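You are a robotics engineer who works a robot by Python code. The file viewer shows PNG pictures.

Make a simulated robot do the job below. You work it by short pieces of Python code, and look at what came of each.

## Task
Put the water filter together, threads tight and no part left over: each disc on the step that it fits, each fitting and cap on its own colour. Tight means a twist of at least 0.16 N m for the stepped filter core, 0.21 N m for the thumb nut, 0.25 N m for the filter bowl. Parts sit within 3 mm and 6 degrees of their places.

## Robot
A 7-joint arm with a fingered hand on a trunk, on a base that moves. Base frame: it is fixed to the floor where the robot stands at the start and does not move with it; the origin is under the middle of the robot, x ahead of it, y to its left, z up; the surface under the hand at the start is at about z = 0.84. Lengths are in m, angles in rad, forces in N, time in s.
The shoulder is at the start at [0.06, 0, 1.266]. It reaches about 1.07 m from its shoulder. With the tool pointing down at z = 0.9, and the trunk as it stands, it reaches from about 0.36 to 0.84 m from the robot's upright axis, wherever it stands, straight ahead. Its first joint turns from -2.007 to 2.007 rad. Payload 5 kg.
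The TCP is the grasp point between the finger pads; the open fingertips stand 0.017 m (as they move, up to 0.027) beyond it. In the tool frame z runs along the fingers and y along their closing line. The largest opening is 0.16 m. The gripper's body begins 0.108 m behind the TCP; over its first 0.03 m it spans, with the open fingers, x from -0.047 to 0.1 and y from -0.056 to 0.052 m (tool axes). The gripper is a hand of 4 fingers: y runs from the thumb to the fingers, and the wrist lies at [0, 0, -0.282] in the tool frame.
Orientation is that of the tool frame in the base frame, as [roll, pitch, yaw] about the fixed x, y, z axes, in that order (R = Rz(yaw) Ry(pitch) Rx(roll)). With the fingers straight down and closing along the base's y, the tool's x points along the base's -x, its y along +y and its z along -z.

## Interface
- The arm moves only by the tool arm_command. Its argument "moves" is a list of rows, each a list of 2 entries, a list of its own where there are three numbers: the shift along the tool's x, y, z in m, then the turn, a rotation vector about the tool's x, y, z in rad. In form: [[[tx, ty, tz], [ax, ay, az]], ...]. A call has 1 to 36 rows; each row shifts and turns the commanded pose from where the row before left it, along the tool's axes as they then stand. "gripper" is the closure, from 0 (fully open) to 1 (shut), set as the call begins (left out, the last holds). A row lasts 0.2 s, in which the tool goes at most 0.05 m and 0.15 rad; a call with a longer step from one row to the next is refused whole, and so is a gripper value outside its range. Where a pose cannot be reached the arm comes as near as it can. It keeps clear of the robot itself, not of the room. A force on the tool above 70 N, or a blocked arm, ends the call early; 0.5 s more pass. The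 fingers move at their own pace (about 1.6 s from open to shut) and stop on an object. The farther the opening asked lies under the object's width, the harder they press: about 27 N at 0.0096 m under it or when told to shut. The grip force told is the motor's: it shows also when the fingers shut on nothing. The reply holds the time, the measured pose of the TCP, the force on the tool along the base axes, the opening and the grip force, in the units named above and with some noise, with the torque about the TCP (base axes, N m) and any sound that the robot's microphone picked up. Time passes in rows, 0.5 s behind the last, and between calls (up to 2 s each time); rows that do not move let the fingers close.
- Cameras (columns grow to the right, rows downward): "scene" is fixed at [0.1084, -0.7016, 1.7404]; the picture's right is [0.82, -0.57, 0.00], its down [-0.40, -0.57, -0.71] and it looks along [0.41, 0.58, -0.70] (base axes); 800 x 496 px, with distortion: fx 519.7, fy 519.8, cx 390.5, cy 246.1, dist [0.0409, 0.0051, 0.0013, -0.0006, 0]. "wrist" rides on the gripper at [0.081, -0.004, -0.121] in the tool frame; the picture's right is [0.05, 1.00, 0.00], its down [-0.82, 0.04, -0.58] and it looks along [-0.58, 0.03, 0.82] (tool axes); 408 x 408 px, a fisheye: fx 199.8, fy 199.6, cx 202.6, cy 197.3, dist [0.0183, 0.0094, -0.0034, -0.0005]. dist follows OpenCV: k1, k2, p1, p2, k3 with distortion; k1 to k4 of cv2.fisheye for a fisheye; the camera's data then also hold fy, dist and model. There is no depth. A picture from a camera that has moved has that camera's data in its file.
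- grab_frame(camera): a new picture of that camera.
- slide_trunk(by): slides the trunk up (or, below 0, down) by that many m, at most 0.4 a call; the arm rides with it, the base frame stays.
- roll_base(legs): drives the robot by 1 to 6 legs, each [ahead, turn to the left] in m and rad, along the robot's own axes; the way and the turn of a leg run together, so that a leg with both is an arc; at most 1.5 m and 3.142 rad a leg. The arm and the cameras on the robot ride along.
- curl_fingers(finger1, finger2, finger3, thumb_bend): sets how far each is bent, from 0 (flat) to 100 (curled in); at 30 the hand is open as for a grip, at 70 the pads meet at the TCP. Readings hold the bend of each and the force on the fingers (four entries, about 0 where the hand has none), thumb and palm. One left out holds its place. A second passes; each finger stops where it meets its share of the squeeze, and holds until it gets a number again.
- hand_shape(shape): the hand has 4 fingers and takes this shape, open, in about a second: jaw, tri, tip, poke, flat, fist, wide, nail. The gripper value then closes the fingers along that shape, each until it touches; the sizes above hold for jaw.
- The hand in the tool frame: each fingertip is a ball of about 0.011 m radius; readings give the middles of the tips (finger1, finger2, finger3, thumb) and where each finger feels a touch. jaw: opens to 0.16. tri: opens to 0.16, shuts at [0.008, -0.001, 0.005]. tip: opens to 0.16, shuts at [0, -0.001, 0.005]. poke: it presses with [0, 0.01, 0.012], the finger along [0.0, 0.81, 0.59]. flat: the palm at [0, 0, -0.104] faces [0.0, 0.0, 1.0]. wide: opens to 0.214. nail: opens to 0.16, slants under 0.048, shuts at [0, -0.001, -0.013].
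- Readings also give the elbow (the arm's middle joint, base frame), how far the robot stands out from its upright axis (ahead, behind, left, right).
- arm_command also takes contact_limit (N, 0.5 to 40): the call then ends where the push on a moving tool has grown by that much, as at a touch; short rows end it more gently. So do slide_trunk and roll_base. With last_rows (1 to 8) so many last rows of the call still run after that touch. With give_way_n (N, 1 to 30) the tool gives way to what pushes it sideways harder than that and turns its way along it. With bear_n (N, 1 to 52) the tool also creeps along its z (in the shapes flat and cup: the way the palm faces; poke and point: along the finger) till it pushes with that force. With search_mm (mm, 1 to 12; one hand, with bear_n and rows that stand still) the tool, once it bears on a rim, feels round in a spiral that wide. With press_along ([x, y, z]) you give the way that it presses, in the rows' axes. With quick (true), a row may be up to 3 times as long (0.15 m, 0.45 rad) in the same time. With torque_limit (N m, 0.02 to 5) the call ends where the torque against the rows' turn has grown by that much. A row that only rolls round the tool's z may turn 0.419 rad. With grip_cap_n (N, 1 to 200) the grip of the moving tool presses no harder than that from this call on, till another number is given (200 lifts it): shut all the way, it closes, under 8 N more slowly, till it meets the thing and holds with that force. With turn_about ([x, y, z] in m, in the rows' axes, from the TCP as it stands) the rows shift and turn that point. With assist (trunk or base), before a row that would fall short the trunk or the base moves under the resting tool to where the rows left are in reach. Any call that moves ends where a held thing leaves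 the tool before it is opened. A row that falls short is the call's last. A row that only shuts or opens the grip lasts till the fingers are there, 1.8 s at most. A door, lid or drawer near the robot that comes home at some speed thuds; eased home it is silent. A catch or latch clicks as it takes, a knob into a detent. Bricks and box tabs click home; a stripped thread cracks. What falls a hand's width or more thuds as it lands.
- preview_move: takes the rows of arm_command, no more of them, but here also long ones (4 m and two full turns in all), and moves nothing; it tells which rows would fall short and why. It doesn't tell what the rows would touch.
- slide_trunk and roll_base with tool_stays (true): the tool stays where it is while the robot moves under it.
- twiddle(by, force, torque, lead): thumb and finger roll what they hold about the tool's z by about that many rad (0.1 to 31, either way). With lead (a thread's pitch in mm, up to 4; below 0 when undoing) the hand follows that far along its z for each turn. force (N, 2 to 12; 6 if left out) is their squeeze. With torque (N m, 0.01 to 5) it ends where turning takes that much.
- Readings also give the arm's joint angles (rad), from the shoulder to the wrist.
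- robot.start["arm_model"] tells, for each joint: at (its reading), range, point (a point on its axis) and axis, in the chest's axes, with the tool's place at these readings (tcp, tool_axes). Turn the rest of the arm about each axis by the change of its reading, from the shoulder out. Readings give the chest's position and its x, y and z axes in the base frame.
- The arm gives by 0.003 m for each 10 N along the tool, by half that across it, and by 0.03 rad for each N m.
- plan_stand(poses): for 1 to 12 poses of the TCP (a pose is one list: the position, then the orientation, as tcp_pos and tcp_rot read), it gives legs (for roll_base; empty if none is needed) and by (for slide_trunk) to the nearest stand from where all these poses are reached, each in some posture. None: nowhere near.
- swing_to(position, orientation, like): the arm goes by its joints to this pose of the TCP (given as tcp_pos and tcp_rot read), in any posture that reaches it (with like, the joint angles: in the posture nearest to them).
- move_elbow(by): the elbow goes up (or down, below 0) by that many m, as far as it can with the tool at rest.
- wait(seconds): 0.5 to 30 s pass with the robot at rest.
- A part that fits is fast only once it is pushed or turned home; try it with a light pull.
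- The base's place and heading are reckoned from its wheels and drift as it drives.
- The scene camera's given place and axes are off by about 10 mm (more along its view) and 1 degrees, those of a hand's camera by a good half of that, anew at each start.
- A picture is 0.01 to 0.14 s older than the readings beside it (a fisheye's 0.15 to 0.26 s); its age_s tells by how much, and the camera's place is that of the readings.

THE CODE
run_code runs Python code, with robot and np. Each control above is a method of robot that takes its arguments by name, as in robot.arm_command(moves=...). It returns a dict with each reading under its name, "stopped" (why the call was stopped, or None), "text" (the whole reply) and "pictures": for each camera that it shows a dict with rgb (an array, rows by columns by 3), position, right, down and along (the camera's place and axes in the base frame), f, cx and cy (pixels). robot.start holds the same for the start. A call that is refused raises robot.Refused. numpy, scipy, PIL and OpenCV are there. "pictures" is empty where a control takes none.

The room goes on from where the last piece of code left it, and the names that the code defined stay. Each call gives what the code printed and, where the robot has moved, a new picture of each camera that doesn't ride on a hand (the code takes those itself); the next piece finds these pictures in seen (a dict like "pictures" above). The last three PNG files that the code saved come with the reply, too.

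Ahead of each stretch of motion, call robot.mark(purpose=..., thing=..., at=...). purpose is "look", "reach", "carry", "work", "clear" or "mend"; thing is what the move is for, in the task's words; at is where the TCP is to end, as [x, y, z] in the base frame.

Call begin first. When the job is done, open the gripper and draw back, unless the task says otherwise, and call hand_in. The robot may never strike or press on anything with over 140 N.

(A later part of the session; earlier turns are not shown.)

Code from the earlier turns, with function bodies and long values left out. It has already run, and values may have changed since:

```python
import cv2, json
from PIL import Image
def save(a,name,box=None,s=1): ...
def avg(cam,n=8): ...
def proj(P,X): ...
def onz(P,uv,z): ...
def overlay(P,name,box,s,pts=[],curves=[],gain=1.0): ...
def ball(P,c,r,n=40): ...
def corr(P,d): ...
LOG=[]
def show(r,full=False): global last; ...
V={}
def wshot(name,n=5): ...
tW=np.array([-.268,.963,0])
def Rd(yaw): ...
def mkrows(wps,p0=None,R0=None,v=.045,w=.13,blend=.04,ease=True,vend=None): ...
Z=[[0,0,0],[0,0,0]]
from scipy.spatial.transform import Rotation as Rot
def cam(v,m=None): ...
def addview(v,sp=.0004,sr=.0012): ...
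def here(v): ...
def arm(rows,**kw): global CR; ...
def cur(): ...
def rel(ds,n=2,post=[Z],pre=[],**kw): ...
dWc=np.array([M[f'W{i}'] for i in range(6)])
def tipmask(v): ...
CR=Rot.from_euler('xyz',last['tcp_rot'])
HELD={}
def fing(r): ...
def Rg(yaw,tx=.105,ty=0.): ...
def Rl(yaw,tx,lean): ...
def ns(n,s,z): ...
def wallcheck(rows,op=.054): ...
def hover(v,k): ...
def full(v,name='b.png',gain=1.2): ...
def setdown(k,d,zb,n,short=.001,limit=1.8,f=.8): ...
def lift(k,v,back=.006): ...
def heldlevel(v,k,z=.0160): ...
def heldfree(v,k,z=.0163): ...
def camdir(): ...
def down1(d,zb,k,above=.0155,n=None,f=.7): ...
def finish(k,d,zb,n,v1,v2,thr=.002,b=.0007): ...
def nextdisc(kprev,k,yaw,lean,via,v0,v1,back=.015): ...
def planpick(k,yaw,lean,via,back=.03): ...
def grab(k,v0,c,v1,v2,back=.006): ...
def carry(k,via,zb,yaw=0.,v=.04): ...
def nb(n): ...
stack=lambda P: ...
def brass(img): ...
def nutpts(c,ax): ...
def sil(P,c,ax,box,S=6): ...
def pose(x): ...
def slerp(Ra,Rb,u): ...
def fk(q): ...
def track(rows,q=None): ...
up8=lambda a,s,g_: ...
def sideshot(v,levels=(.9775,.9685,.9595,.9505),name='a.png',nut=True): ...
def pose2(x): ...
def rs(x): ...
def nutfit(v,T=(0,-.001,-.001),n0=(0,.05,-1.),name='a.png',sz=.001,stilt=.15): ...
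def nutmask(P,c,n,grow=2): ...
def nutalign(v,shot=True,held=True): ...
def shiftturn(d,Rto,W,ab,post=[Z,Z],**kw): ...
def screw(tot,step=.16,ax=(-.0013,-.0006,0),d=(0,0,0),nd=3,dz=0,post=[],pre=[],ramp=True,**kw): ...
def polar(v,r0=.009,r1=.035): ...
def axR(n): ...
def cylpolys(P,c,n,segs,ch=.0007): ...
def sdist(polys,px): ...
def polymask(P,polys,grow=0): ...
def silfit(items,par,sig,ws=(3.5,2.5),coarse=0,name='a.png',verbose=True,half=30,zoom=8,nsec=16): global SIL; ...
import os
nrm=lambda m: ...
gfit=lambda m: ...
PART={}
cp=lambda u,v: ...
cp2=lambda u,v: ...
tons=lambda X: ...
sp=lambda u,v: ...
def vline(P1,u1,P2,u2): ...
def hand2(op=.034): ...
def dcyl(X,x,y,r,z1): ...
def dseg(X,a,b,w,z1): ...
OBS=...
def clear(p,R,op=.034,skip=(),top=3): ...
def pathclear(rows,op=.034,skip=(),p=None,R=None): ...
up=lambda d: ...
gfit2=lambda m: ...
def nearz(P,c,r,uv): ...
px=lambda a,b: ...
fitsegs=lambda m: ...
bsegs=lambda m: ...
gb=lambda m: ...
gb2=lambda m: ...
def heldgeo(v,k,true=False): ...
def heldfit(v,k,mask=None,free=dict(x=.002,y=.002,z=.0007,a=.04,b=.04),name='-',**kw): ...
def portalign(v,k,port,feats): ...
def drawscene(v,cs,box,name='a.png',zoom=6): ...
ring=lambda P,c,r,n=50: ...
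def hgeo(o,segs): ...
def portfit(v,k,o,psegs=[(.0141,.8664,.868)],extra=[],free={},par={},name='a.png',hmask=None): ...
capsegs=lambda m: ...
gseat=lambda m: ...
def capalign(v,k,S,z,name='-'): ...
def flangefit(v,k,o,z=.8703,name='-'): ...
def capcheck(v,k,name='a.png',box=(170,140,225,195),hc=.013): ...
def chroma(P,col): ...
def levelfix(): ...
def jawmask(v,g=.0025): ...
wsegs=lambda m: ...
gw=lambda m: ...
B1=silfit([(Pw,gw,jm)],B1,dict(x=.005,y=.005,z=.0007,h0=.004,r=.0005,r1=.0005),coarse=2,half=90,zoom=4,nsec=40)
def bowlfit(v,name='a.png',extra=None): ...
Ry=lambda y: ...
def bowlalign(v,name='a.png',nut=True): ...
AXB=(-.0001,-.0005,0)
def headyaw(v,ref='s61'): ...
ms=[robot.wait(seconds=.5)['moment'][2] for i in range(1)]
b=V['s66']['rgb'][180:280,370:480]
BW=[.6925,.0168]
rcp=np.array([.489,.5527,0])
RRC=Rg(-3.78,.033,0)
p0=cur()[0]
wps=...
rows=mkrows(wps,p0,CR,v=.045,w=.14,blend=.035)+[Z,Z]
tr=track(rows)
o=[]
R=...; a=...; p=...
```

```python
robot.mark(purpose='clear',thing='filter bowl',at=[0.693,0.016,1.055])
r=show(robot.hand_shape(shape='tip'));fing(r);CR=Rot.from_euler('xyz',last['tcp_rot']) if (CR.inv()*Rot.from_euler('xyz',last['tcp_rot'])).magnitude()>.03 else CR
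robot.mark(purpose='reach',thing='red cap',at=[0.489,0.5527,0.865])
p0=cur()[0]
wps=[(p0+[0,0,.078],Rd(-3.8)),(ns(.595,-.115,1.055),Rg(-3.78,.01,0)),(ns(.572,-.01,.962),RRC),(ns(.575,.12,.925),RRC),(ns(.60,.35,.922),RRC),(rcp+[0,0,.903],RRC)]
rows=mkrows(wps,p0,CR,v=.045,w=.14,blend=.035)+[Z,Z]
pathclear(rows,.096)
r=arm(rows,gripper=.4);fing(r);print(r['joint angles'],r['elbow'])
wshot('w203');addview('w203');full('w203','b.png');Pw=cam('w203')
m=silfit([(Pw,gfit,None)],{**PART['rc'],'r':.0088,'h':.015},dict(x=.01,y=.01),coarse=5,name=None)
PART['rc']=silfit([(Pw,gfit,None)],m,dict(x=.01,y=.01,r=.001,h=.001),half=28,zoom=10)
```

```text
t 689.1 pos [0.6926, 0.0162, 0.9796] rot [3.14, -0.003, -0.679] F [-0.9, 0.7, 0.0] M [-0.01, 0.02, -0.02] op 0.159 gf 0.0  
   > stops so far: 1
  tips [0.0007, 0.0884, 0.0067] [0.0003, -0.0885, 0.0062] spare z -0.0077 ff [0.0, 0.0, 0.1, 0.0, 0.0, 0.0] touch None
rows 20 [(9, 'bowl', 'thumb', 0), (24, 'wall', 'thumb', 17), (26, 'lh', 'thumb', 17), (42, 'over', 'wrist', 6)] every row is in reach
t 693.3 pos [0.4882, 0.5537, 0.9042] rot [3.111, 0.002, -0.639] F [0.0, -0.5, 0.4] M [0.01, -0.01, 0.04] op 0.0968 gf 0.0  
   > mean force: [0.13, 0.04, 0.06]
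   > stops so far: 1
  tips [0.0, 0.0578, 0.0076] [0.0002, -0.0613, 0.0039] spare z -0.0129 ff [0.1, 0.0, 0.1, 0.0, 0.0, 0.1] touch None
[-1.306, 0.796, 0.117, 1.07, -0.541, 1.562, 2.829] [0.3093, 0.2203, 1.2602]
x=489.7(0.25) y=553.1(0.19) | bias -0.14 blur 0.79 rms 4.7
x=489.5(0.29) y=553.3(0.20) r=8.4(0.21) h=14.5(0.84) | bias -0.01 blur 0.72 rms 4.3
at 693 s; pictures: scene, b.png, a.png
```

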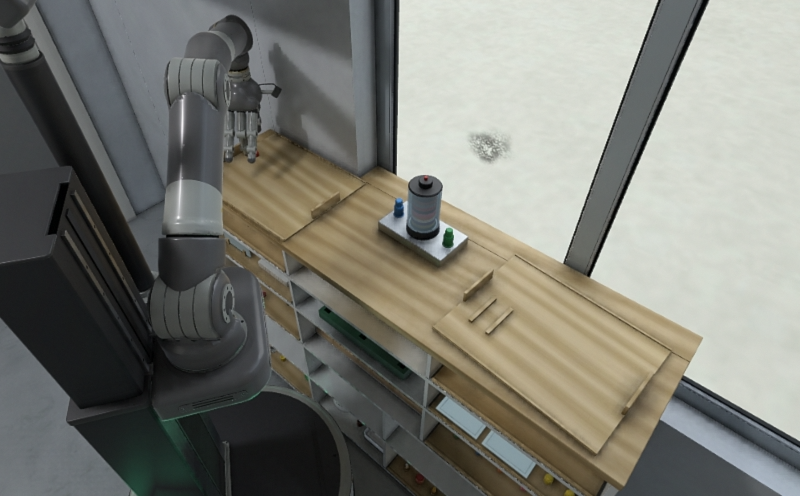

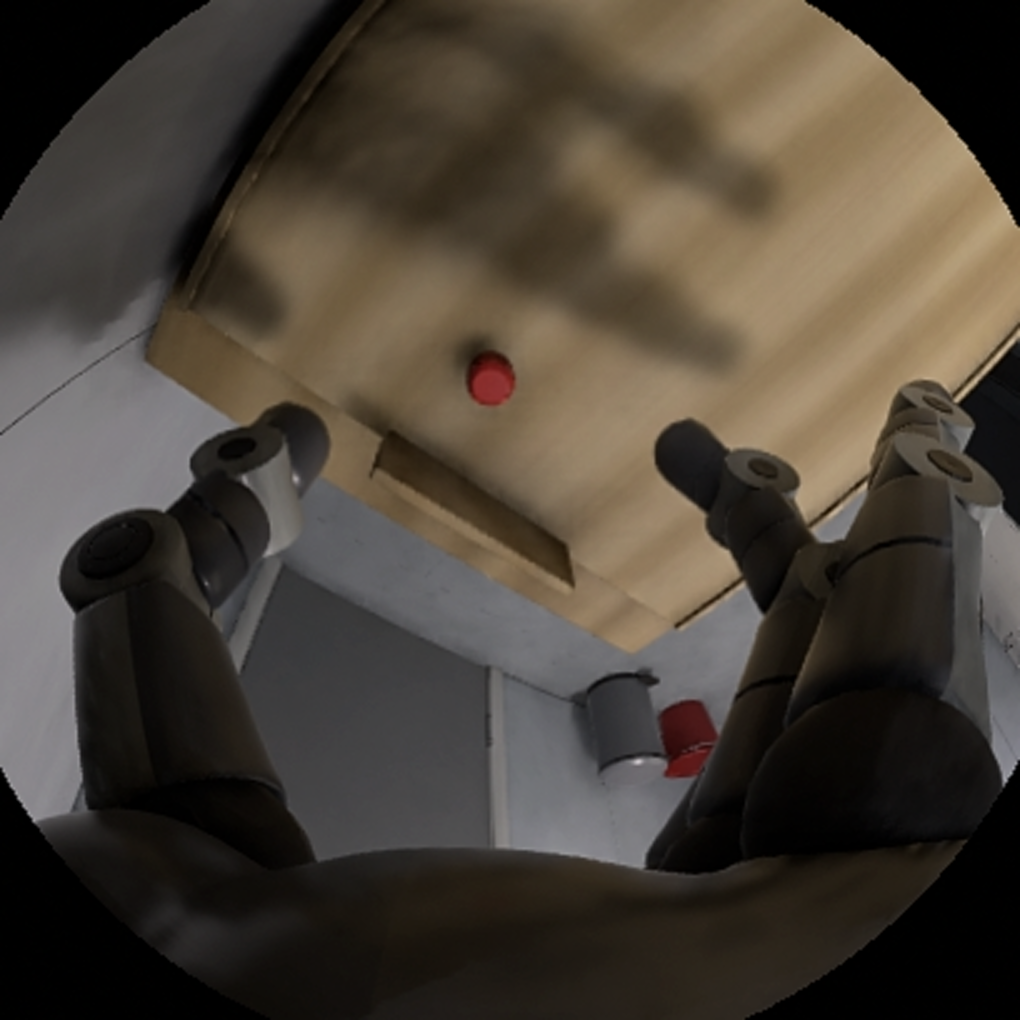

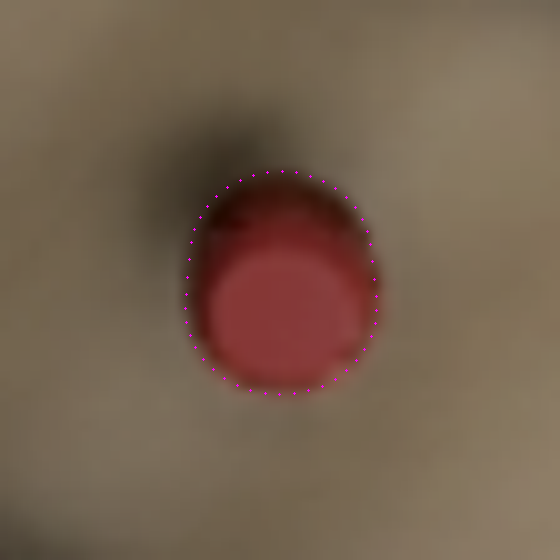

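```python
m=PART['rc'];cc=np.array([m['x'],m['y'],.846])
e1=onz(Pw,np.array([390,432])/2.5-.3,.846);e2=onz(Pw,np.array([570,546])/2.5-.3,.846);e3=onz(Pw,np.array([378,463])/2.5-.3,.872);print(tons(e1),tons(e2),tons(e3),tons(cc))
OBS['lh']=lambda X:np.minimum(dseg(X,(e1+.003*tW)[:2],(e2+.003*tW)[:2],.004,.873),dseg(X,ns(.535,.079,0)[:2],ns(.635,.079,0)[:2],.004,.873))
Rn=CR*Rot.from_rotvec([.02,0,0])
print(clear(cc+[0,0,.019],Rn,.027))
p,R=here('w203');d=np.array([m['x'],m['y'],.8595])-Rn.apply([-.0008,-.001,.005])-p;d[2]-=.0015;print(d)
W=[(.5,.15),(.5,.2),(0,.22),(0,.2),(0,.14),(0,.09)]
if clear(cc+[0,0,.019],Rn,.027)[0][0]>3:
    r=shiftturn(d,Rn,W,(0,0,0),post=[],contact_limit=2.,gripper=.83)
    r=arm([Z]);wshot('w204');addview('w204');Pw=cam('w204')
    m=silfit([(chroma(Pw,'r'),gfit,None)],PART['rc'],dict(x=.01,y=.01,z=.0005,r=.001,h=.002),coarse=2,half=30,zoom=9,name='-');im=SIL
    m=silfit([(Pw,gfit,None)],m,dict(x=.01,y=.01,z=.0005,r=.001,h=.002),half=30,zoom=9,name='-');save(np.hstack([im,SIL]),'a.png')
    p,R=here('w204');print('grip point in tool',(1e3*R.inv().apply(np.array([m['x'],m['y'],m['z']+.0135])-p)).round(1))
```

```text
[0.6345 0.4467 0.846 ] [0.5353 0.4453 0.846 ] [0.6355 0.4453 0.872 ] [0.6196 0.4016 0.846 ]
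[(10, 'lh', 'thumb'), (40, 'wall', 'cam'), (128, 'glass', 'cam')]
[ 0.0027 -0.0024 -0.0404]
t 695.4 pos [0.491, 0.551, 0.8663] rot [3.132, 0.004, -0.639] F [0.0, 0.8, 1.4] M [0.0, -0.04, 0.0] op 0.0279 gf 0.0  
   > touch: [-, -, -, [0.0041, -0.0291, 0.0189]]
   > stops so far: 1
  tips [0.0, 0.0241, 0.0059] [0.0002, -0.0259, 0.0045] spare z -0.0137 ff [0.0, 0.0, 0.0, 0.1, 0.8, 0.0] touch [None, None, None, [0.0041, -0.0291, 0.0189]]
t 695.9 pos [0.4909, 0.5509, 0.8664] rot [3.132, 0.004, -0.639] F [-0.3, -0.1, 1.5] M [-0.02, -0.04, -0.03] op 0.0274 gf 0.1  
   > mean force: [0.18, -0.29, 0.56]
   > touch: [-, -, -, [0.0033, -0.0295, 0.0187]]
   > stops so far: 1
x=487.8(0.24) y=553.4(0.20) z=846.0(0.50) r=8.3(0.12) h=13.7(0.34) | bias -0.0 blur 0.77 rms 11.8
x=487.9(0.37) y=553.4(0.28) z=846.0(0.50) r=8.6(0.21) h=13.6(0.85) | bias 0.01 blur 0.67 rms 4.5
grip point in tool [-2.5 -2.6  6.3]
at 696 s; pictures: scene, a.png
```

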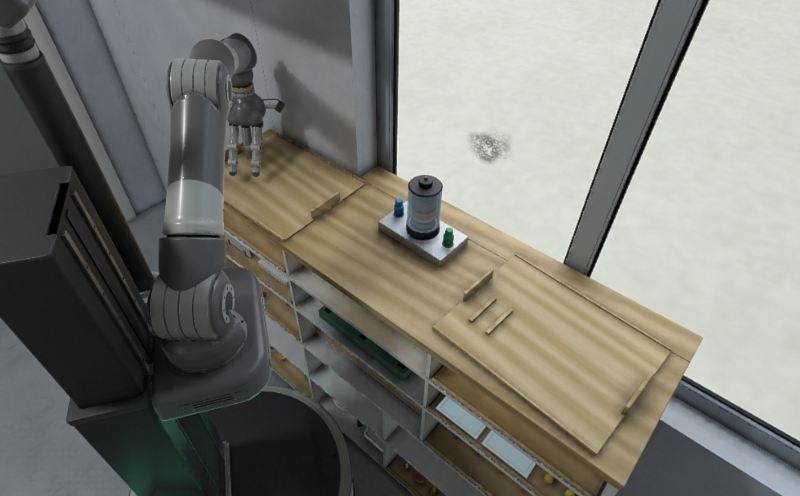

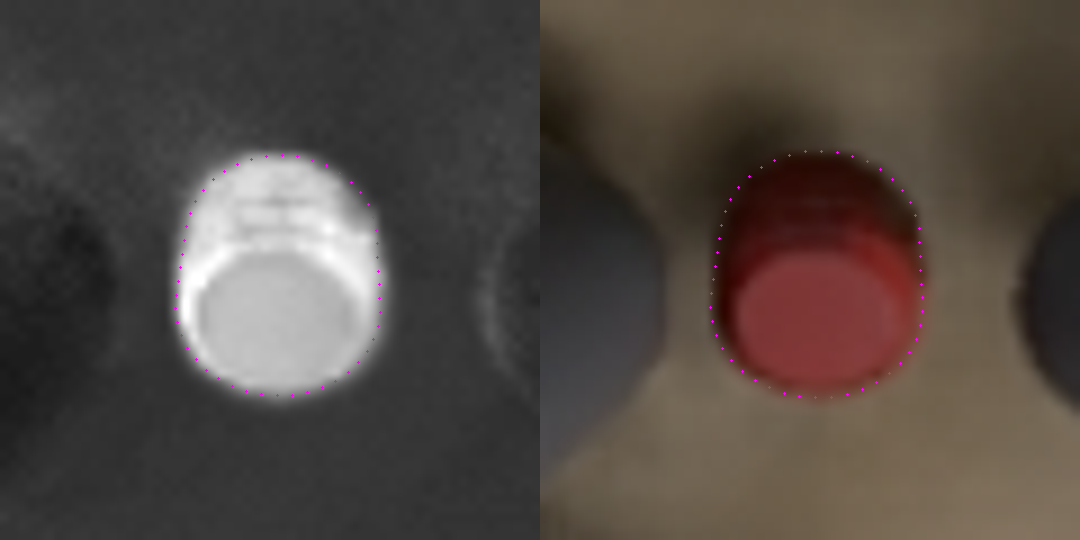

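```python
PART['rc'].update(r=.0084,h=.0137)
def capin(v,k,zt=.0191,col='r',name='a.png'):
    P=corr(V[v],dWc);p,R=here(v);c=p+R.apply([-.001,-.001,zt])
    m=silfit([(chroma(P,col),gfit,None)],{**PART[k],'x':c[0],'y':c[1],'z':c[2],'a':0.,'b':0.},dict(x=.005,y=.005,z=.00005),coarse=2,half=30,zoom=9,name=name)
    o=R.inv().apply(gfit(m)[0]-p);print('bottom in tool',(1e3*o).round(2));return o
o=capin('w204','rc',name=None)
r=arm([[[o[0]+.0006,o[1]+.001,.0001],[0,0,0]],Z,Z]);fing(r)
wshot('w205');addview('w205');o=capin('w205','rc')
```

```text
x=488.1(0.06) y=553.1(0.06) z=846.7(0.05) | bias -0.14 blur 0.77 rms 11.0
bottom in tool [-2.11 -2.6  19.09]
t 696.8 pos [0.491, 0.5516, 0.8644] rot [3.134, 0.002, -0.639] F [0.0, -0.6, 1.6] M [-0.01, -0.05, -0.02] op 0.0268 gf 0.0  
   > mean force: [0.17, -0.86, 2.61]
   > touch: [-, -, -, [0.0014, -0.0297, 0.0185]]
   > stops so far: 1
  tips [0.0, 0.0241, 0.0059] [0.0002, -0.0259, 0.0045] spare z -0.0127 ff [0.0, 0.0, 0.0, 0.1, 1.9, 0.1] touch [None, None, None, [0.0014, -0.0297, 0.0185]]
x=489.0(0.07) y=554.0(0.06) z=844.8(0.05) | bias -0.19 blur 0.84 rms 11.9
bottom in tool [-0.98 -1.41 19.1 ]
at 697 s; pictures: scene, a.png
```

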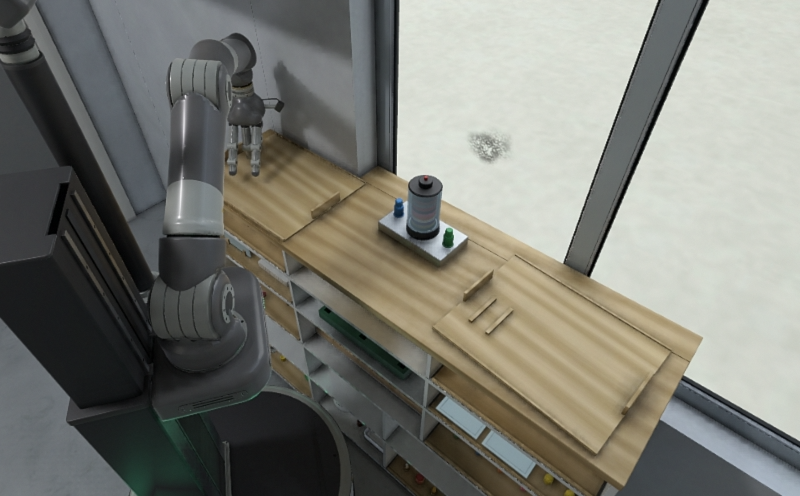

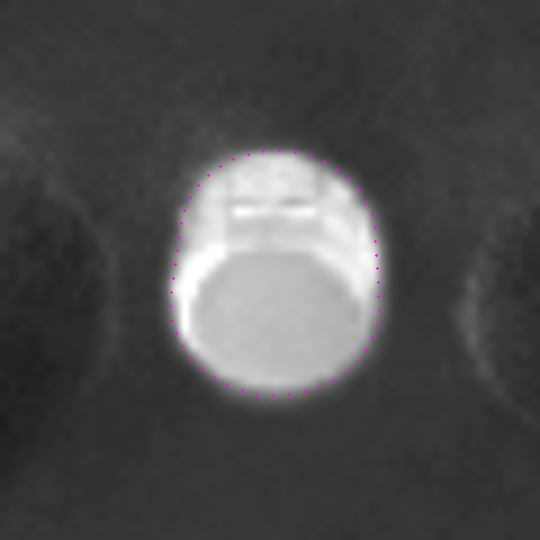

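```python
PART['gc'].update(h=.0155)
capin('w172','gc',col='g',name=None);capin('w173','gc',col='g',name=None);capin('w185','bc',col='b',name=None);capin('w186','bc',col='b',name=None);capin('w187','bc',col='b',name=None)
print(CR.inv().apply(last['mean force']))
```

```text
x=785.7(0.17) y=-257.0(0.19) z=846.2(0.05) | bias -0.11 blur 0.97 rms 5.3
bottom in tool [-0.37 -1.2  19.1 ]
x=784.4(0.16) y=-257.9(0.18) z=858.7(0.05) | bias -0.18 blur 0.98 rms 5.1
bottom in tool [-0.53 -1.38 19.09]
x=647.0(0.08) y=-560.6(0.07) z=846.4(0.05) | bias -0.14 blur 1.14 rms 4.8
bottom in tool [ 0.09 -3.05 19.02]
x=647.8(0.10) y=-559.6(0.10) z=845.9(0.05) | bias -0.16 blur 1.08 rms 9.1
bottom in tool [-1.72 -1.37 19.09]
x=648.3(0.10) y=-559.3(0.09) z=860.2(0.05) | bias -0.19 blur 1.09 rms 8.6
bottom in tool [-1.54 -1.33 19.09]
[ 0.646   0.6191 -2.6038]
at 697 s; pictures: none, as the robot has not moved
```

```python
r=arm([[[-.0003,0,-.0002],[0,0,0]],Z,Z],gripper=1.,grip_cap_n=6);fing(r)
wshot('w206');addview('w206');o=capin('w206','rc',name='-');im=SIL
p,R=here('w206');HELD['rc']=(o,R.inv().apply([0,0,1.]))
robot.mark(purpose='carry',thing='red cap',at=[0.6925,0.0168,1.031])
if r['opening']>.009 and abs(o[0]+.0005)<.0012:
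    r=rel([[0,0,.003],[0,0,.005],[0,0,.004]],n=1,post=[Z,Z]);fing(r)
    wshot('w207');addview('w207');o=capin('w207','rc',name='-');save(np.hstack([im,SIL]),'a.png')
    save(np.hstack([up8(V[v]['rgb'][140:195,170:225],9,1.6) for v in('w205','w206','w207')]),'c.png')
```

```text
t 698.7 pos [0.4895, 0.5533, 0.8656] rot [3.132, 0.004, -0.639] F [0.3, 0.3, 0.5] M [-0.04, -0.02, 0.01] op 0.0139 gf 6.0  
   > mean force: [0.44, 0.19, 1.04]
   > touch: [-, [0.0011, 0.0073, 0.0062], -, [0.0014, -0.0107, 0.009]]
   > stops so far: 1
  tips [0.0005, 0.0153, 0.0063] [0.0002, -0.0195, 0.0034] spare z 0.0011 ff [0.0, 4.4, 0.0, 0.1, 4.8, 0.0] touch [None, [0.0011, 0.0073, 0.0062], None, [0.0014, -0.0107, 0.009]]
x=488.8(0.08) y=554.0(0.08) z=844.8(0.05) | bias -0.15 blur 0.91 rms 12.3
bottom in tool [ 0.5  -1.94 19.09]
t 699.9 pos [0.4906, 0.5529, 0.8777] rot [3.132, 0.004, -0.637] F [0.3, 0.3, 0.9] M [-0.01, 0.01, 0.03] op 0.0138 gf 5.8  
   > mean force: [0.14, 0.18, 0.26]
   > touch: [-, [0.0011, 0.0067, 0.0062], -, [-0.0001, -0.0103, 0.0074]]
   > stops so far: 1
  tips [0.0005, 0.0153, 0.0063] [0.0002, -0.0195, 0.0034] spare z 0.0027 ff [0.0, 4.5, 0.1, 0.1, 4.1, 0.0] touch [None, [0.0011, 0.0067, 0.0062], None, [-0.0001, -0.0103, 0.0074]]
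x=491.3(0.07) y=554.4(0.07) z=857.2(0.05) | bias -0.22 blur 0.83 rms 13.6
bottom in tool [ 0.5  -1.72 19.09]
at 700 s; pictures: scene, a.png, c.png
```

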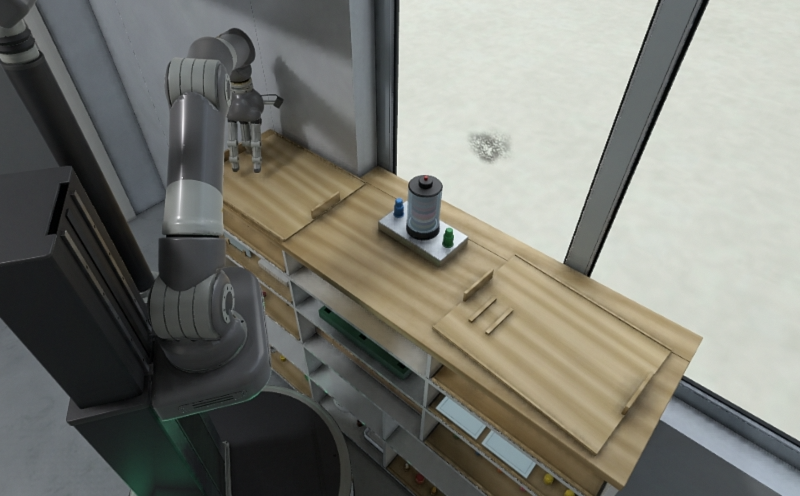

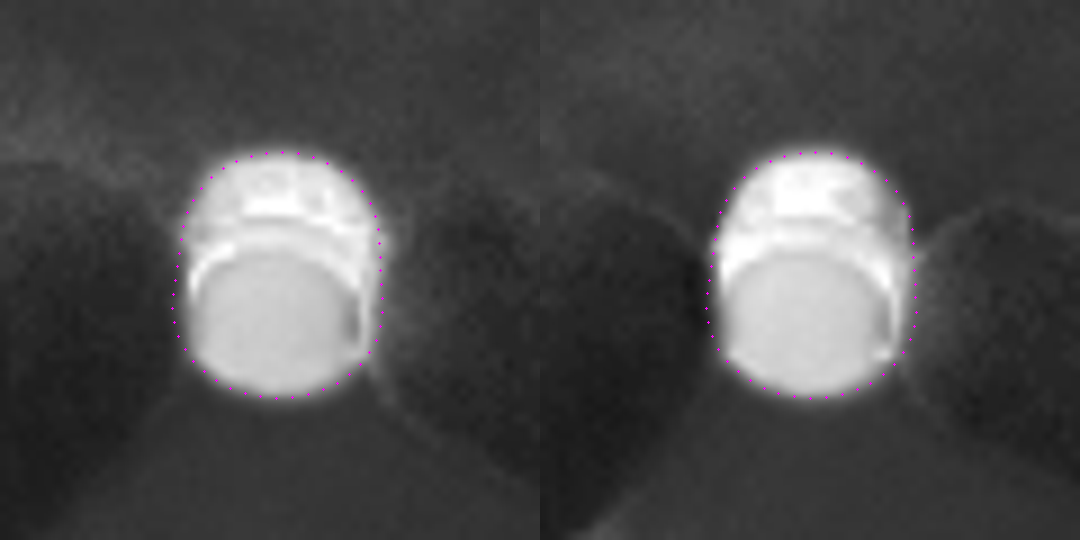

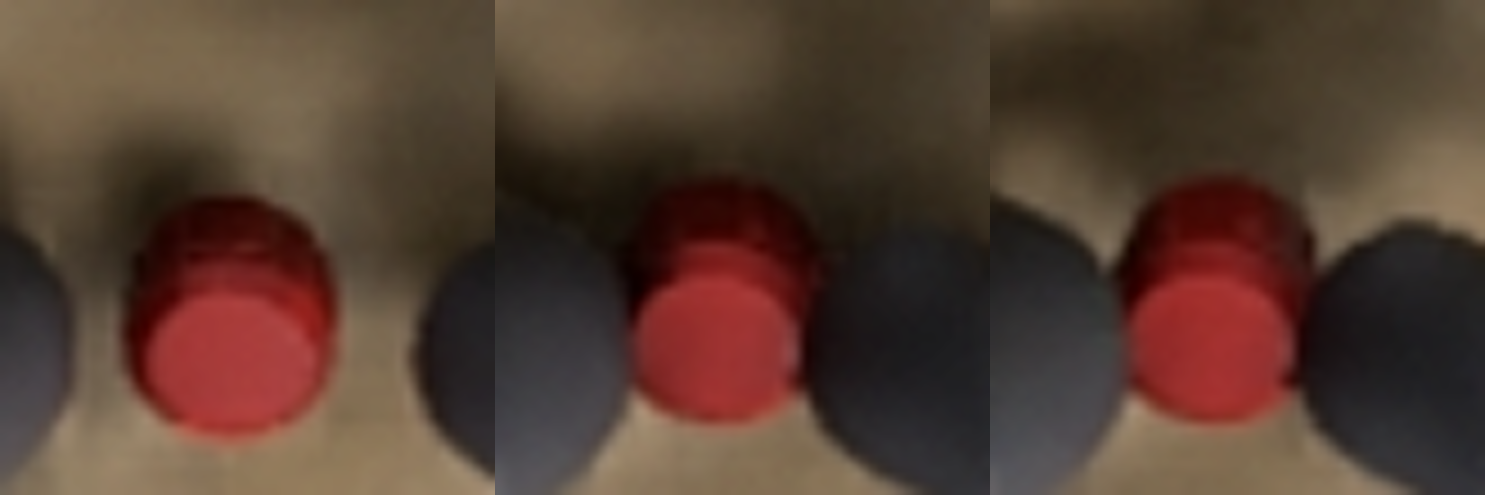

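```python
r=show(robot.wait(seconds=2));fing(r)
wshot('w208');addview('w208');o=capin('w208','rc',name=None)
def redcen(v):
    a=chroma(V[v],'r')['rgb'][145:200,175:220,0].astype(float);w=np.clip((a-90)/60,0,1);yy,xx=np.mgrid[145:200,175:220]
    col=w[:,17:25].mean(1);return np.round([(w*xx).sum()/w.sum(),(w*yy).sum()/w.sum(),w.sum(),col.sum()],2)
for v in('w206','w207','w208'): print(v,redcen(v))
save(np.hstack([up8(V[v]['rgb'][140:195,170:225],9,1.6) for v in('w206','w207','w208')]),'c.png')
```

```text
t 701.9 pos [0.4905, 0.5529, 0.8774] rot [3.132, 0.004, -0.639] F [0.1, 0.6, 0.1] M [0.01, -0.03, 0.04] op 0.0138 gf 6.0  
   > mean force: [-0.14, 0.14, -0.04]
   > touch: [-, [0.0005, 0.0073, 0.006], -, [-0.0005, -0.0108, 0.0071]]
   > stops so far: 1
  tips [0.0005, 0.0153, 0.0063] [0.0002, -0.0195, 0.0034] spare z 0.0027 ff [0.0, 4.5, 0.0, 0.0, 4.2, 0.1] touch [None, [0.0005, 0.0073, 0.006], None, [-0.0005, -0.0108, 0.0071]]
x=491.3(0.07) y=554.4(0.07) z=856.9(0.05) | bias -0.21 blur 0.84 rms 12.5
bottom in tool [ 0.49 -1.76 19.09]
w206 [194.89 172.88 498.8   26.63]
w207 [194.76 173.08 480.92  26.88]
w208 [194.71 173.06 484.33  26.87]
at 702 s; pictures: scene, c.png
```

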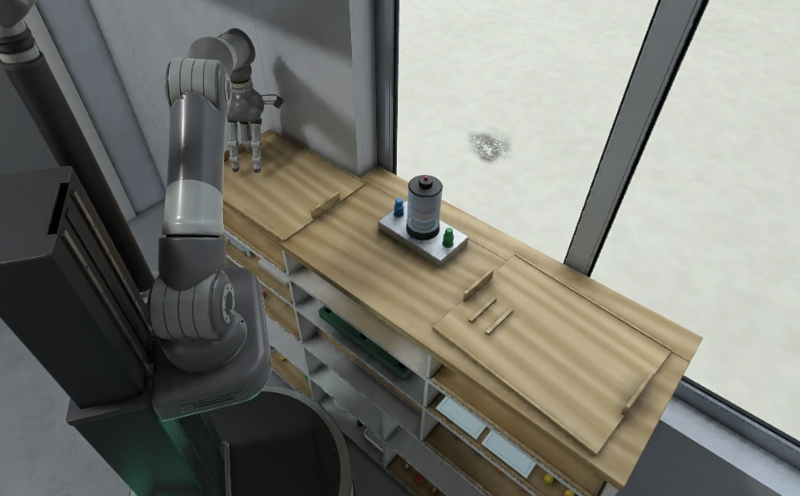

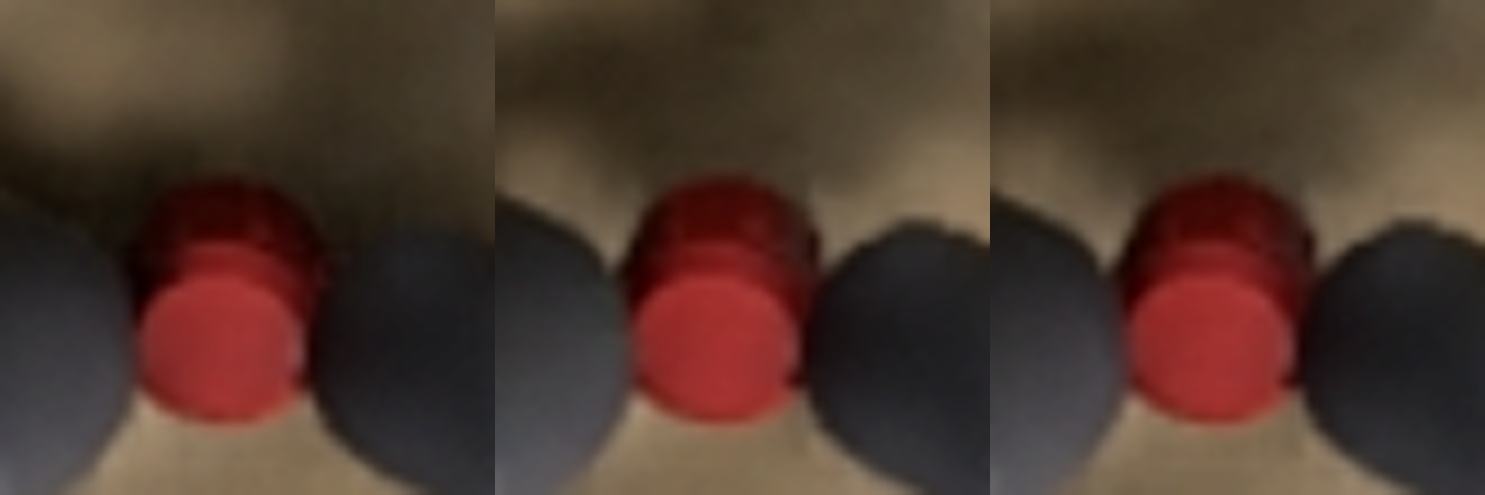

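```python
def captilt(v,k,col,name='-',zs=.0002):
    P=corr(V[v],dWc);c,n=heldgeo(v,k);n=n/n[2];p,R=here(v)
    hm=np.zeros((408,408),np.uint8)
    for t,rr in zip(np.array(V[v]['r']['fingertips'])[[1,3]],(.0095,.0118)): cv2.fillPoly(hm,[ball(P,p+R.apply(t),rr+.0008).round().astype(np.int32)],1)
    m=silfit([(chroma(P,col),gfit,hm>0)],{**PART[k],'x':c[0],'y':c[1],'z':c[2],'a':n[0],'b':n[1]},dict(x=.002,y=.002,z=zs,a=.06,b=.06),half=30,zoom=9,name=name)
    n=nrm(m)/np.linalg.norm(nrm(m));o=(R.inv().apply(gfit(m)[0]-p),R.inv().apply(n));print('  bottom',(1e3*o[0]).round(2),'axis',o[1].round(3));return o
o0=captilt('w205','rc','r',None);o=captilt('w208','rc','r','a.png')
ax=o[1]-(o0[1]-here('w205')[1].inv().apply([0,0,1.]));ax/=np.linalg.norm(ax);print(ax)
HELD['rc']=(o[0],ax)
```

```text
x=488.5(0.17) y=554.2(0.13) z=844.8(0.20) a=0.078(0.02) b=-0.050(0.02) | bias -0.08 blur 0.8 rms 11.5
  bottom [-1.5  -1.29 19.11] axis [ 0.089  0.002 -0.996]
x=491.0(0.19) y=554.4(0.18) z=856.9(0.20) a=0.066(0.03) b=0.008(0.03) | bias -0.11 blur 0.84 rms 10.3
  bottom [ 0.28 -1.61 19.12] axis [ 0.046 -0.036 -0.998]
[-0.0461 -0.0299 -0.9985]
at 702 s; pictures: a.png
```

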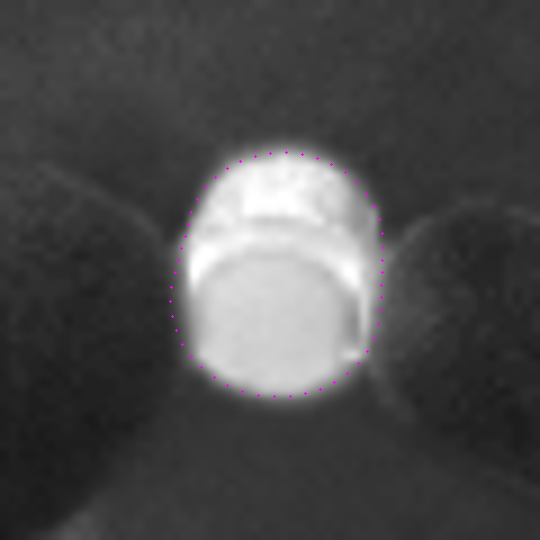

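```python
ax=np.array([-.03,-.03,-1.]);ax/=np.linalg.norm(ax);HELD['rc']=(np.array([.0008,-.0015,.0191]),ax)
R0=Rd(-3.7);w=R0.apply(ax);RP=Rot.from_rotvec(np.cross(w,[0,0,1.]))*R0;print(RP.apply(ax))
tgt=np.r_[BW,1.0325]-RP.apply(HELD['rc'][0]);p0=cur()[0];print(tgt)
wps=[(p0+[0,-.004,.04],CR),(ns(.595,.33,.922),CR),(ns(.575,.12,.925),CR),(ns(.572,-.01,.962),CR),(ns(.60,-.115,1.066),RP),(tgt+[-.004,0,.012],RP),(tgt,RP)]
rows=mkrows(wps,p0,CR,v=.036,w=.12,blend=.035)+[Z,Z]
pathclear(rows,.017)
r=arm(rows);fing(r)
wshot('w209');addview('w209');full('w209','b.png')
save(up8(V['w209']['rgb'][110:220,140:250],8,1.3),'c.png')
```

```text
[-0.  0.  1.]
[0.6912 0.0152 1.0516]
rows 23 [(17, 'bowl', 'thumb', 20), (27, 'lh', 'thumb', 0), (40, 'wall', 'cam', 0), (43, 'over', 'wrist', 12)] every row is in reach
t 707.0 pos [0.6913, 0.0142, 1.0518] rot [-3.11, 0.03, -0.553] F [0.2, 0.5, 0.5] M [0.02, 0.03, -0.01] op 0.0145 gf 2.8  
   > mean force: [-0.12, -0.09, -0.15]
   > touch: [-, [0.0017, 0.0073, 0.0069], -, [0.001, -0.0104, 0.0072]]
   > stops so far: 1
  tips [0.0002, 0.0159, 0.0057] [0.0002, -0.0195, 0.0034] spare z -0.0032 ff [0.1, 2.2, 0.0, 0.0, 2.1, 0.0] touch [None, [0.0017, 0.0073, 0.0069], None, [0.001, -0.0104, 0.0072]]
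at 707 s; pictures: scene, b.png, c.png
```

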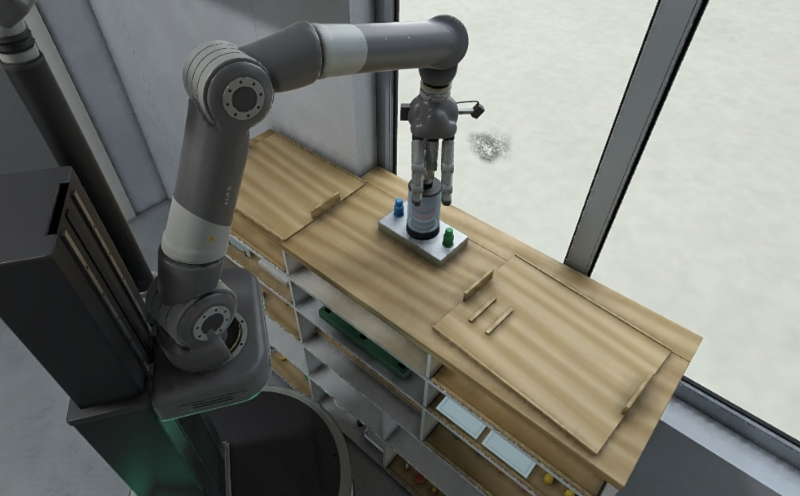

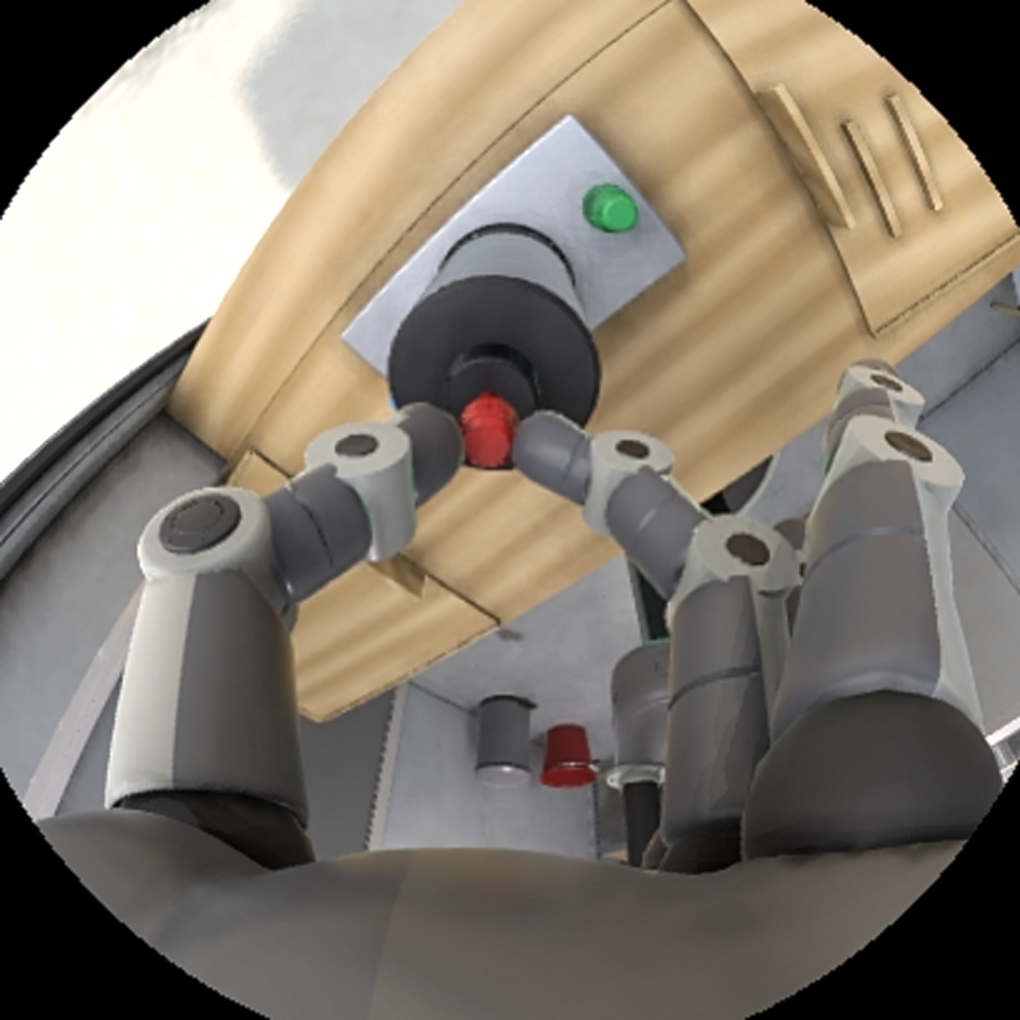

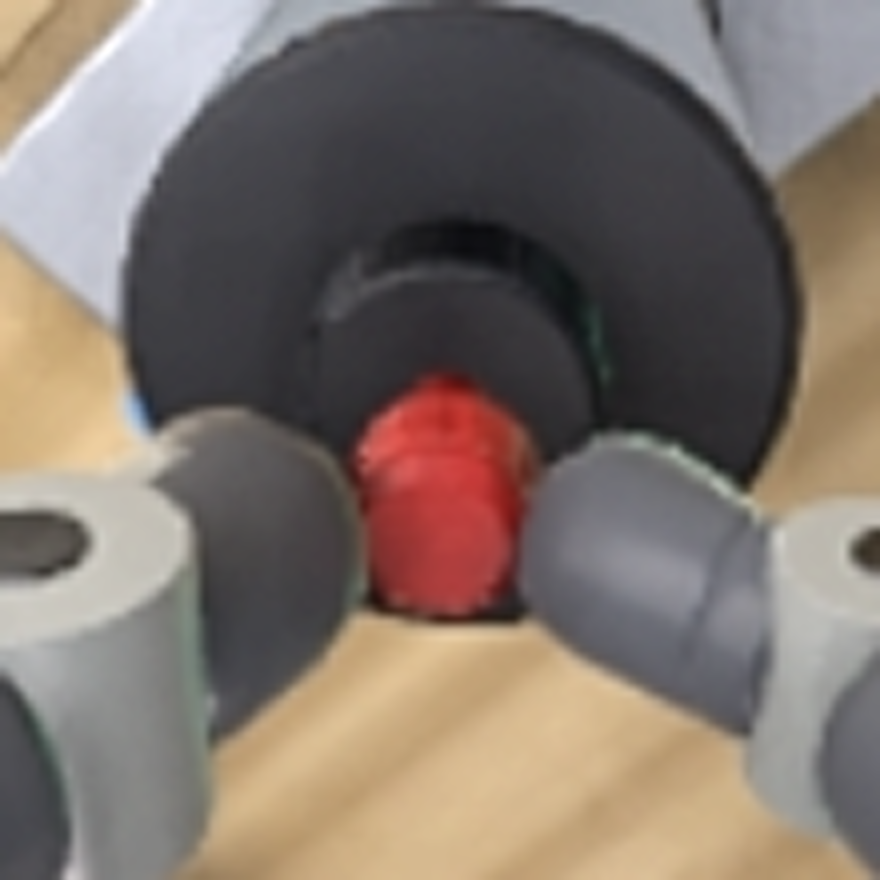

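```python
def nipfit(v,name='-'):
    P=corr(V[v],dWc);tm=tipmask(v);c,n=heldgeo(v,'rc');tm|=polymask(P,cylpolys(P,c,n,capsegs(PART['rc'])),2)
    m=silfit([(P,gw,tm)],{**B1,'x':BW[0],'y':BW[1],'z':.869,'a':0.,'b':0.},dict(x=.005,y=.005,z=.002),coarse=2,half=62,zoom=4.5 if False else 4,nsec=32,name=name)
    t=np.array([m['x'],m['y'],m['z']+.153]);print('gap mm',round(1e3*(c[2]-t[2]),1),'shift mm',(1e3*(t-c)[:2]).round(2),'in tool',(1e3*here(v)[1].inv().apply(np.r_[(t-c)[:2],0])[:2]).round(2),'axis',n[:2].round(3));return t,c
t,c=nipfit('w209','a.png')
o=captilt('w209','rc','r','b.png');print(redcen('w208'),redcen('w209'))
P=corr(V['w209'],dWc);c,n=heldgeo('w209','rc');A=axR(n);t_=np.linspace(0,6.283,40)
rg=lambda r,z:proj(P,np.c_[r*np.cos(t_),r*np.sin(t_),np.full(40,z)]@A+c)
overlay(P,'c.png',(165,130,228,195),12,[],[ring(P,t-[0,0,.009],.016,60),ring(P,t-[0,0,.009],.0042,24),rg(.0084,0),rg(.0068,.0137)],1.3)
save(np.hstack([up8(V[v]['rgb'][140:195,170:225],9,1.4) for v in('w208','w209')]),'b.png')
```

```text
x=691.7(0.20) y=17.2(0.16) z=874.4(0.55) | bias 0.05 blur 0.65 rms 9.2
gap mm 5.8 shift mm [0.77 0.2 ] in tool [ 0.55 -0.58] axis [ 0.001 -0.002]
x=692.1(0.27) y=17.2(0.23) z=1033.2(0.20) a=-0.003(0.04) b=0.020(0.03) | bias 0.05 blur 1.0 rms 15.9
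  bottom [ 1.71 -2.29 19.08] axis [-0.045 -0.046 -0.998]
[194.71 173.06 484.33  26.87] [194.82 171.62 500.57  29.44]
at 707 s; pictures: a.png, c.png, b.png
```

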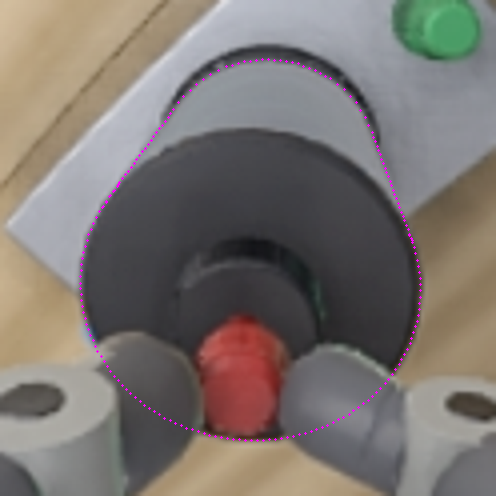

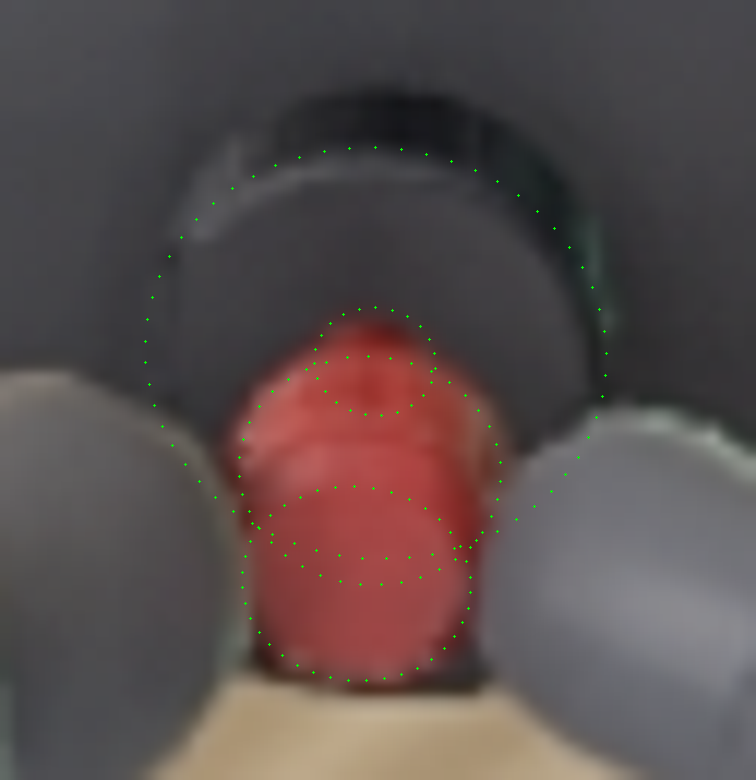

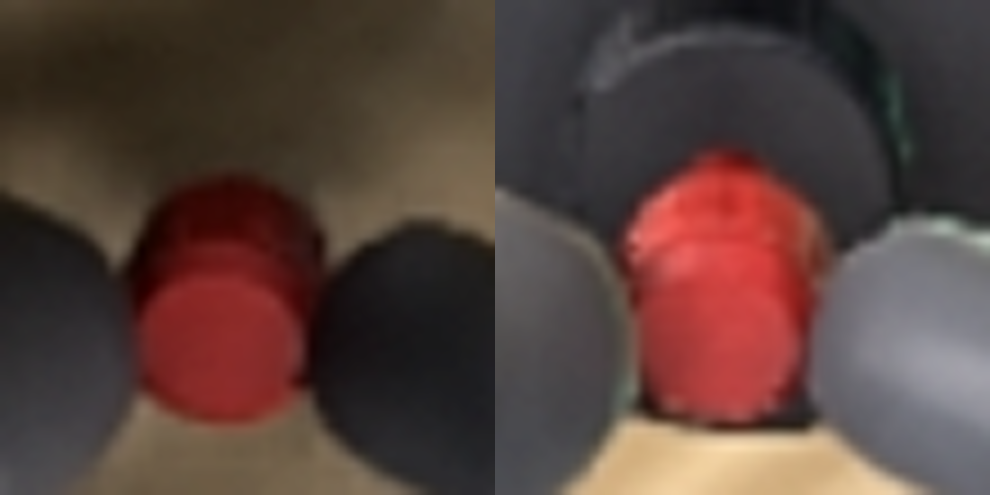

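```python
robot.mark(purpose='carry',thing='red cap',at=[0.6916,0.0146,1.037])
d=CR.apply([.0001,-.0005,0]);d[2]=0
r=rel([d+[0,0,-.003],[0,0,-.003],[0,0,-.003],[0,0,-.002],[0,0,-.0015]],n=1,post=[],contact_limit=2.5);fing(r)
r=arm([Z]);fing(r);wshot('w210');addview('w210')
save(np.hstack([up8(V[v]['rgb'][125:215,160:235],7,1.3) for v in('w209','w210')]),'b.png')
t,c=nipfit('w210',None)
```

```text
t 708.7 pos [0.6916, 0.0168, 1.0413] rot [-3.11, 0.03, -0.553] F [-0.2, -0.5, 1.5] M [-0.02, -0.03, 0.0] op 0.0132 gf 4.1 STOP: stopped in row 5: the force on the tool changed by as much as was asked; the commanded pose now lies on the row's line, as far along as the tool got
   > touch: [-, [0.001, 0.0066, 0.0085], -, [0.0006, -0.0103, 0.0108]]
   > stops so far: 1
   > stopped in row 5: the force on the tool changed by as much as was asked; the commanded pose now lies on the row's line, as far along as the tool got
  tips [-0.0002, 0.0151, 0.0059] [0.0002, -0.0195, 0.0034] spare z -0.0032 ff [0.0, 2.4, 0.0, 0.1, 2.6, 0.1] touch [None, [0.001, 0.0066, 0.0085], None, [0.0006, -0.0103, 0.0108]]
t 709.4 pos [0.6916, 0.0168, 1.0412] rot [-3.11, 0.03, -0.553] F [0.1, -0.2, 1.2] M [0.01, 0.02, 0.0] op 0.0133 gf 4.3  
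   > mean force: [-0.27, -0.21, 1.97]
   > touch: [-, [0.0008, 0.0057, 0.0072], -, [0.0002, -0.0105, 0.0092]]
   > stops so far: 1
  tips [-0.0002, 0.0151, 0.0059] [-0.0001, -0.0186, 0.0034] spare z -0.005 ff [0.1, 3.2, 0.0, 0.0, 3.2, 0.0] touch [None, [0.0008, 0.0057, 0.0072], None, [0.0002, -0.0105, 0.0092]]
x=692.6(0.19) y=17.7(0.16) z=873.4(0.49) | bias 0.07 blur 0.64 rms 8.5
gap mm -4.9 shift mm [ 0.06 -1.18] in tool [0.67 0.97] axis [-0.003 -0.003]
at 709 s; pictures: scene, b.png
```

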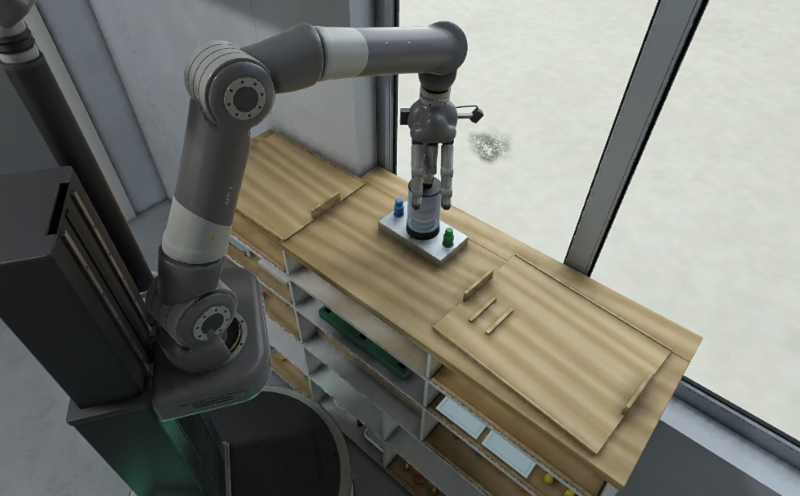

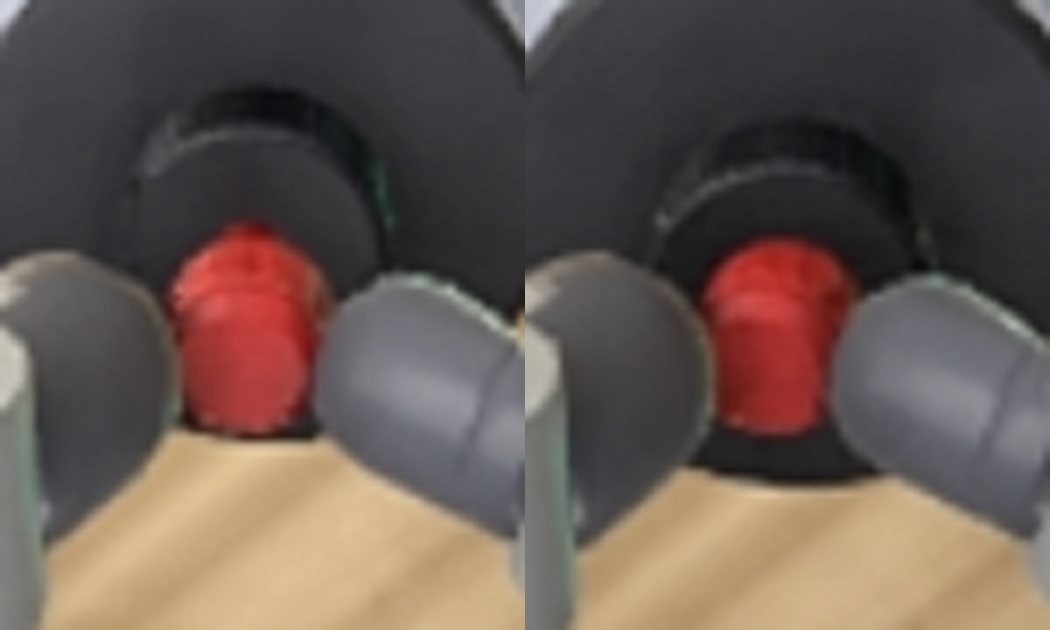

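```python
wshot('w211',12);addview('w211');P=corr(V['w211'],dWc);p,R=here('w211');t,c=nipfit('w211',None)
kz=t[2]-.009
print('knob top in tool',(1e3*R.inv().apply(np.r_[t[:2],kz]-p)).round(1))
ims=[]
for dz in(0,.002,.0045):
    overlay(P,'_t.png',(172,138,222,195),10,[],[ring(P,np.r_[t[:2],kz],.015,60),ring(P,np.r_[t[:2],kz+dz],.0084,40),ring(P,np.r_[t[:2],kz+dz+.0137],.0068,40)],1.3);ims.append(np.array(Image.open('_t.png')))
os.remove('_t.png');save(np.hstack(ims),'a.png')
g=lambda v:up8(V[v]['rgb'][140:195,170:225].astype(float)[...,[0,0,0]],9,1.2)
save(np.hstack([g('w209'),g('w211')]),'b.png')
V['s67']=avg('scene',10);save(up8(V['s67']['rgb'][150:215,395:465],12,1.2),'c.png')
```

```text
x=692.6(0.18) y=17.7(0.16) z=873.4(0.49) | bias 0.06 blur 0.64 rms 8.7
gap mm -5.0 shift mm [ 0.06 -1.19] in tool [0.68 0.98] axis [-0.003 -0.003]
knob top in tool [ 1.6 -0.4 23.1]
at 709 s; pictures: a.png, b.png, c.png
```

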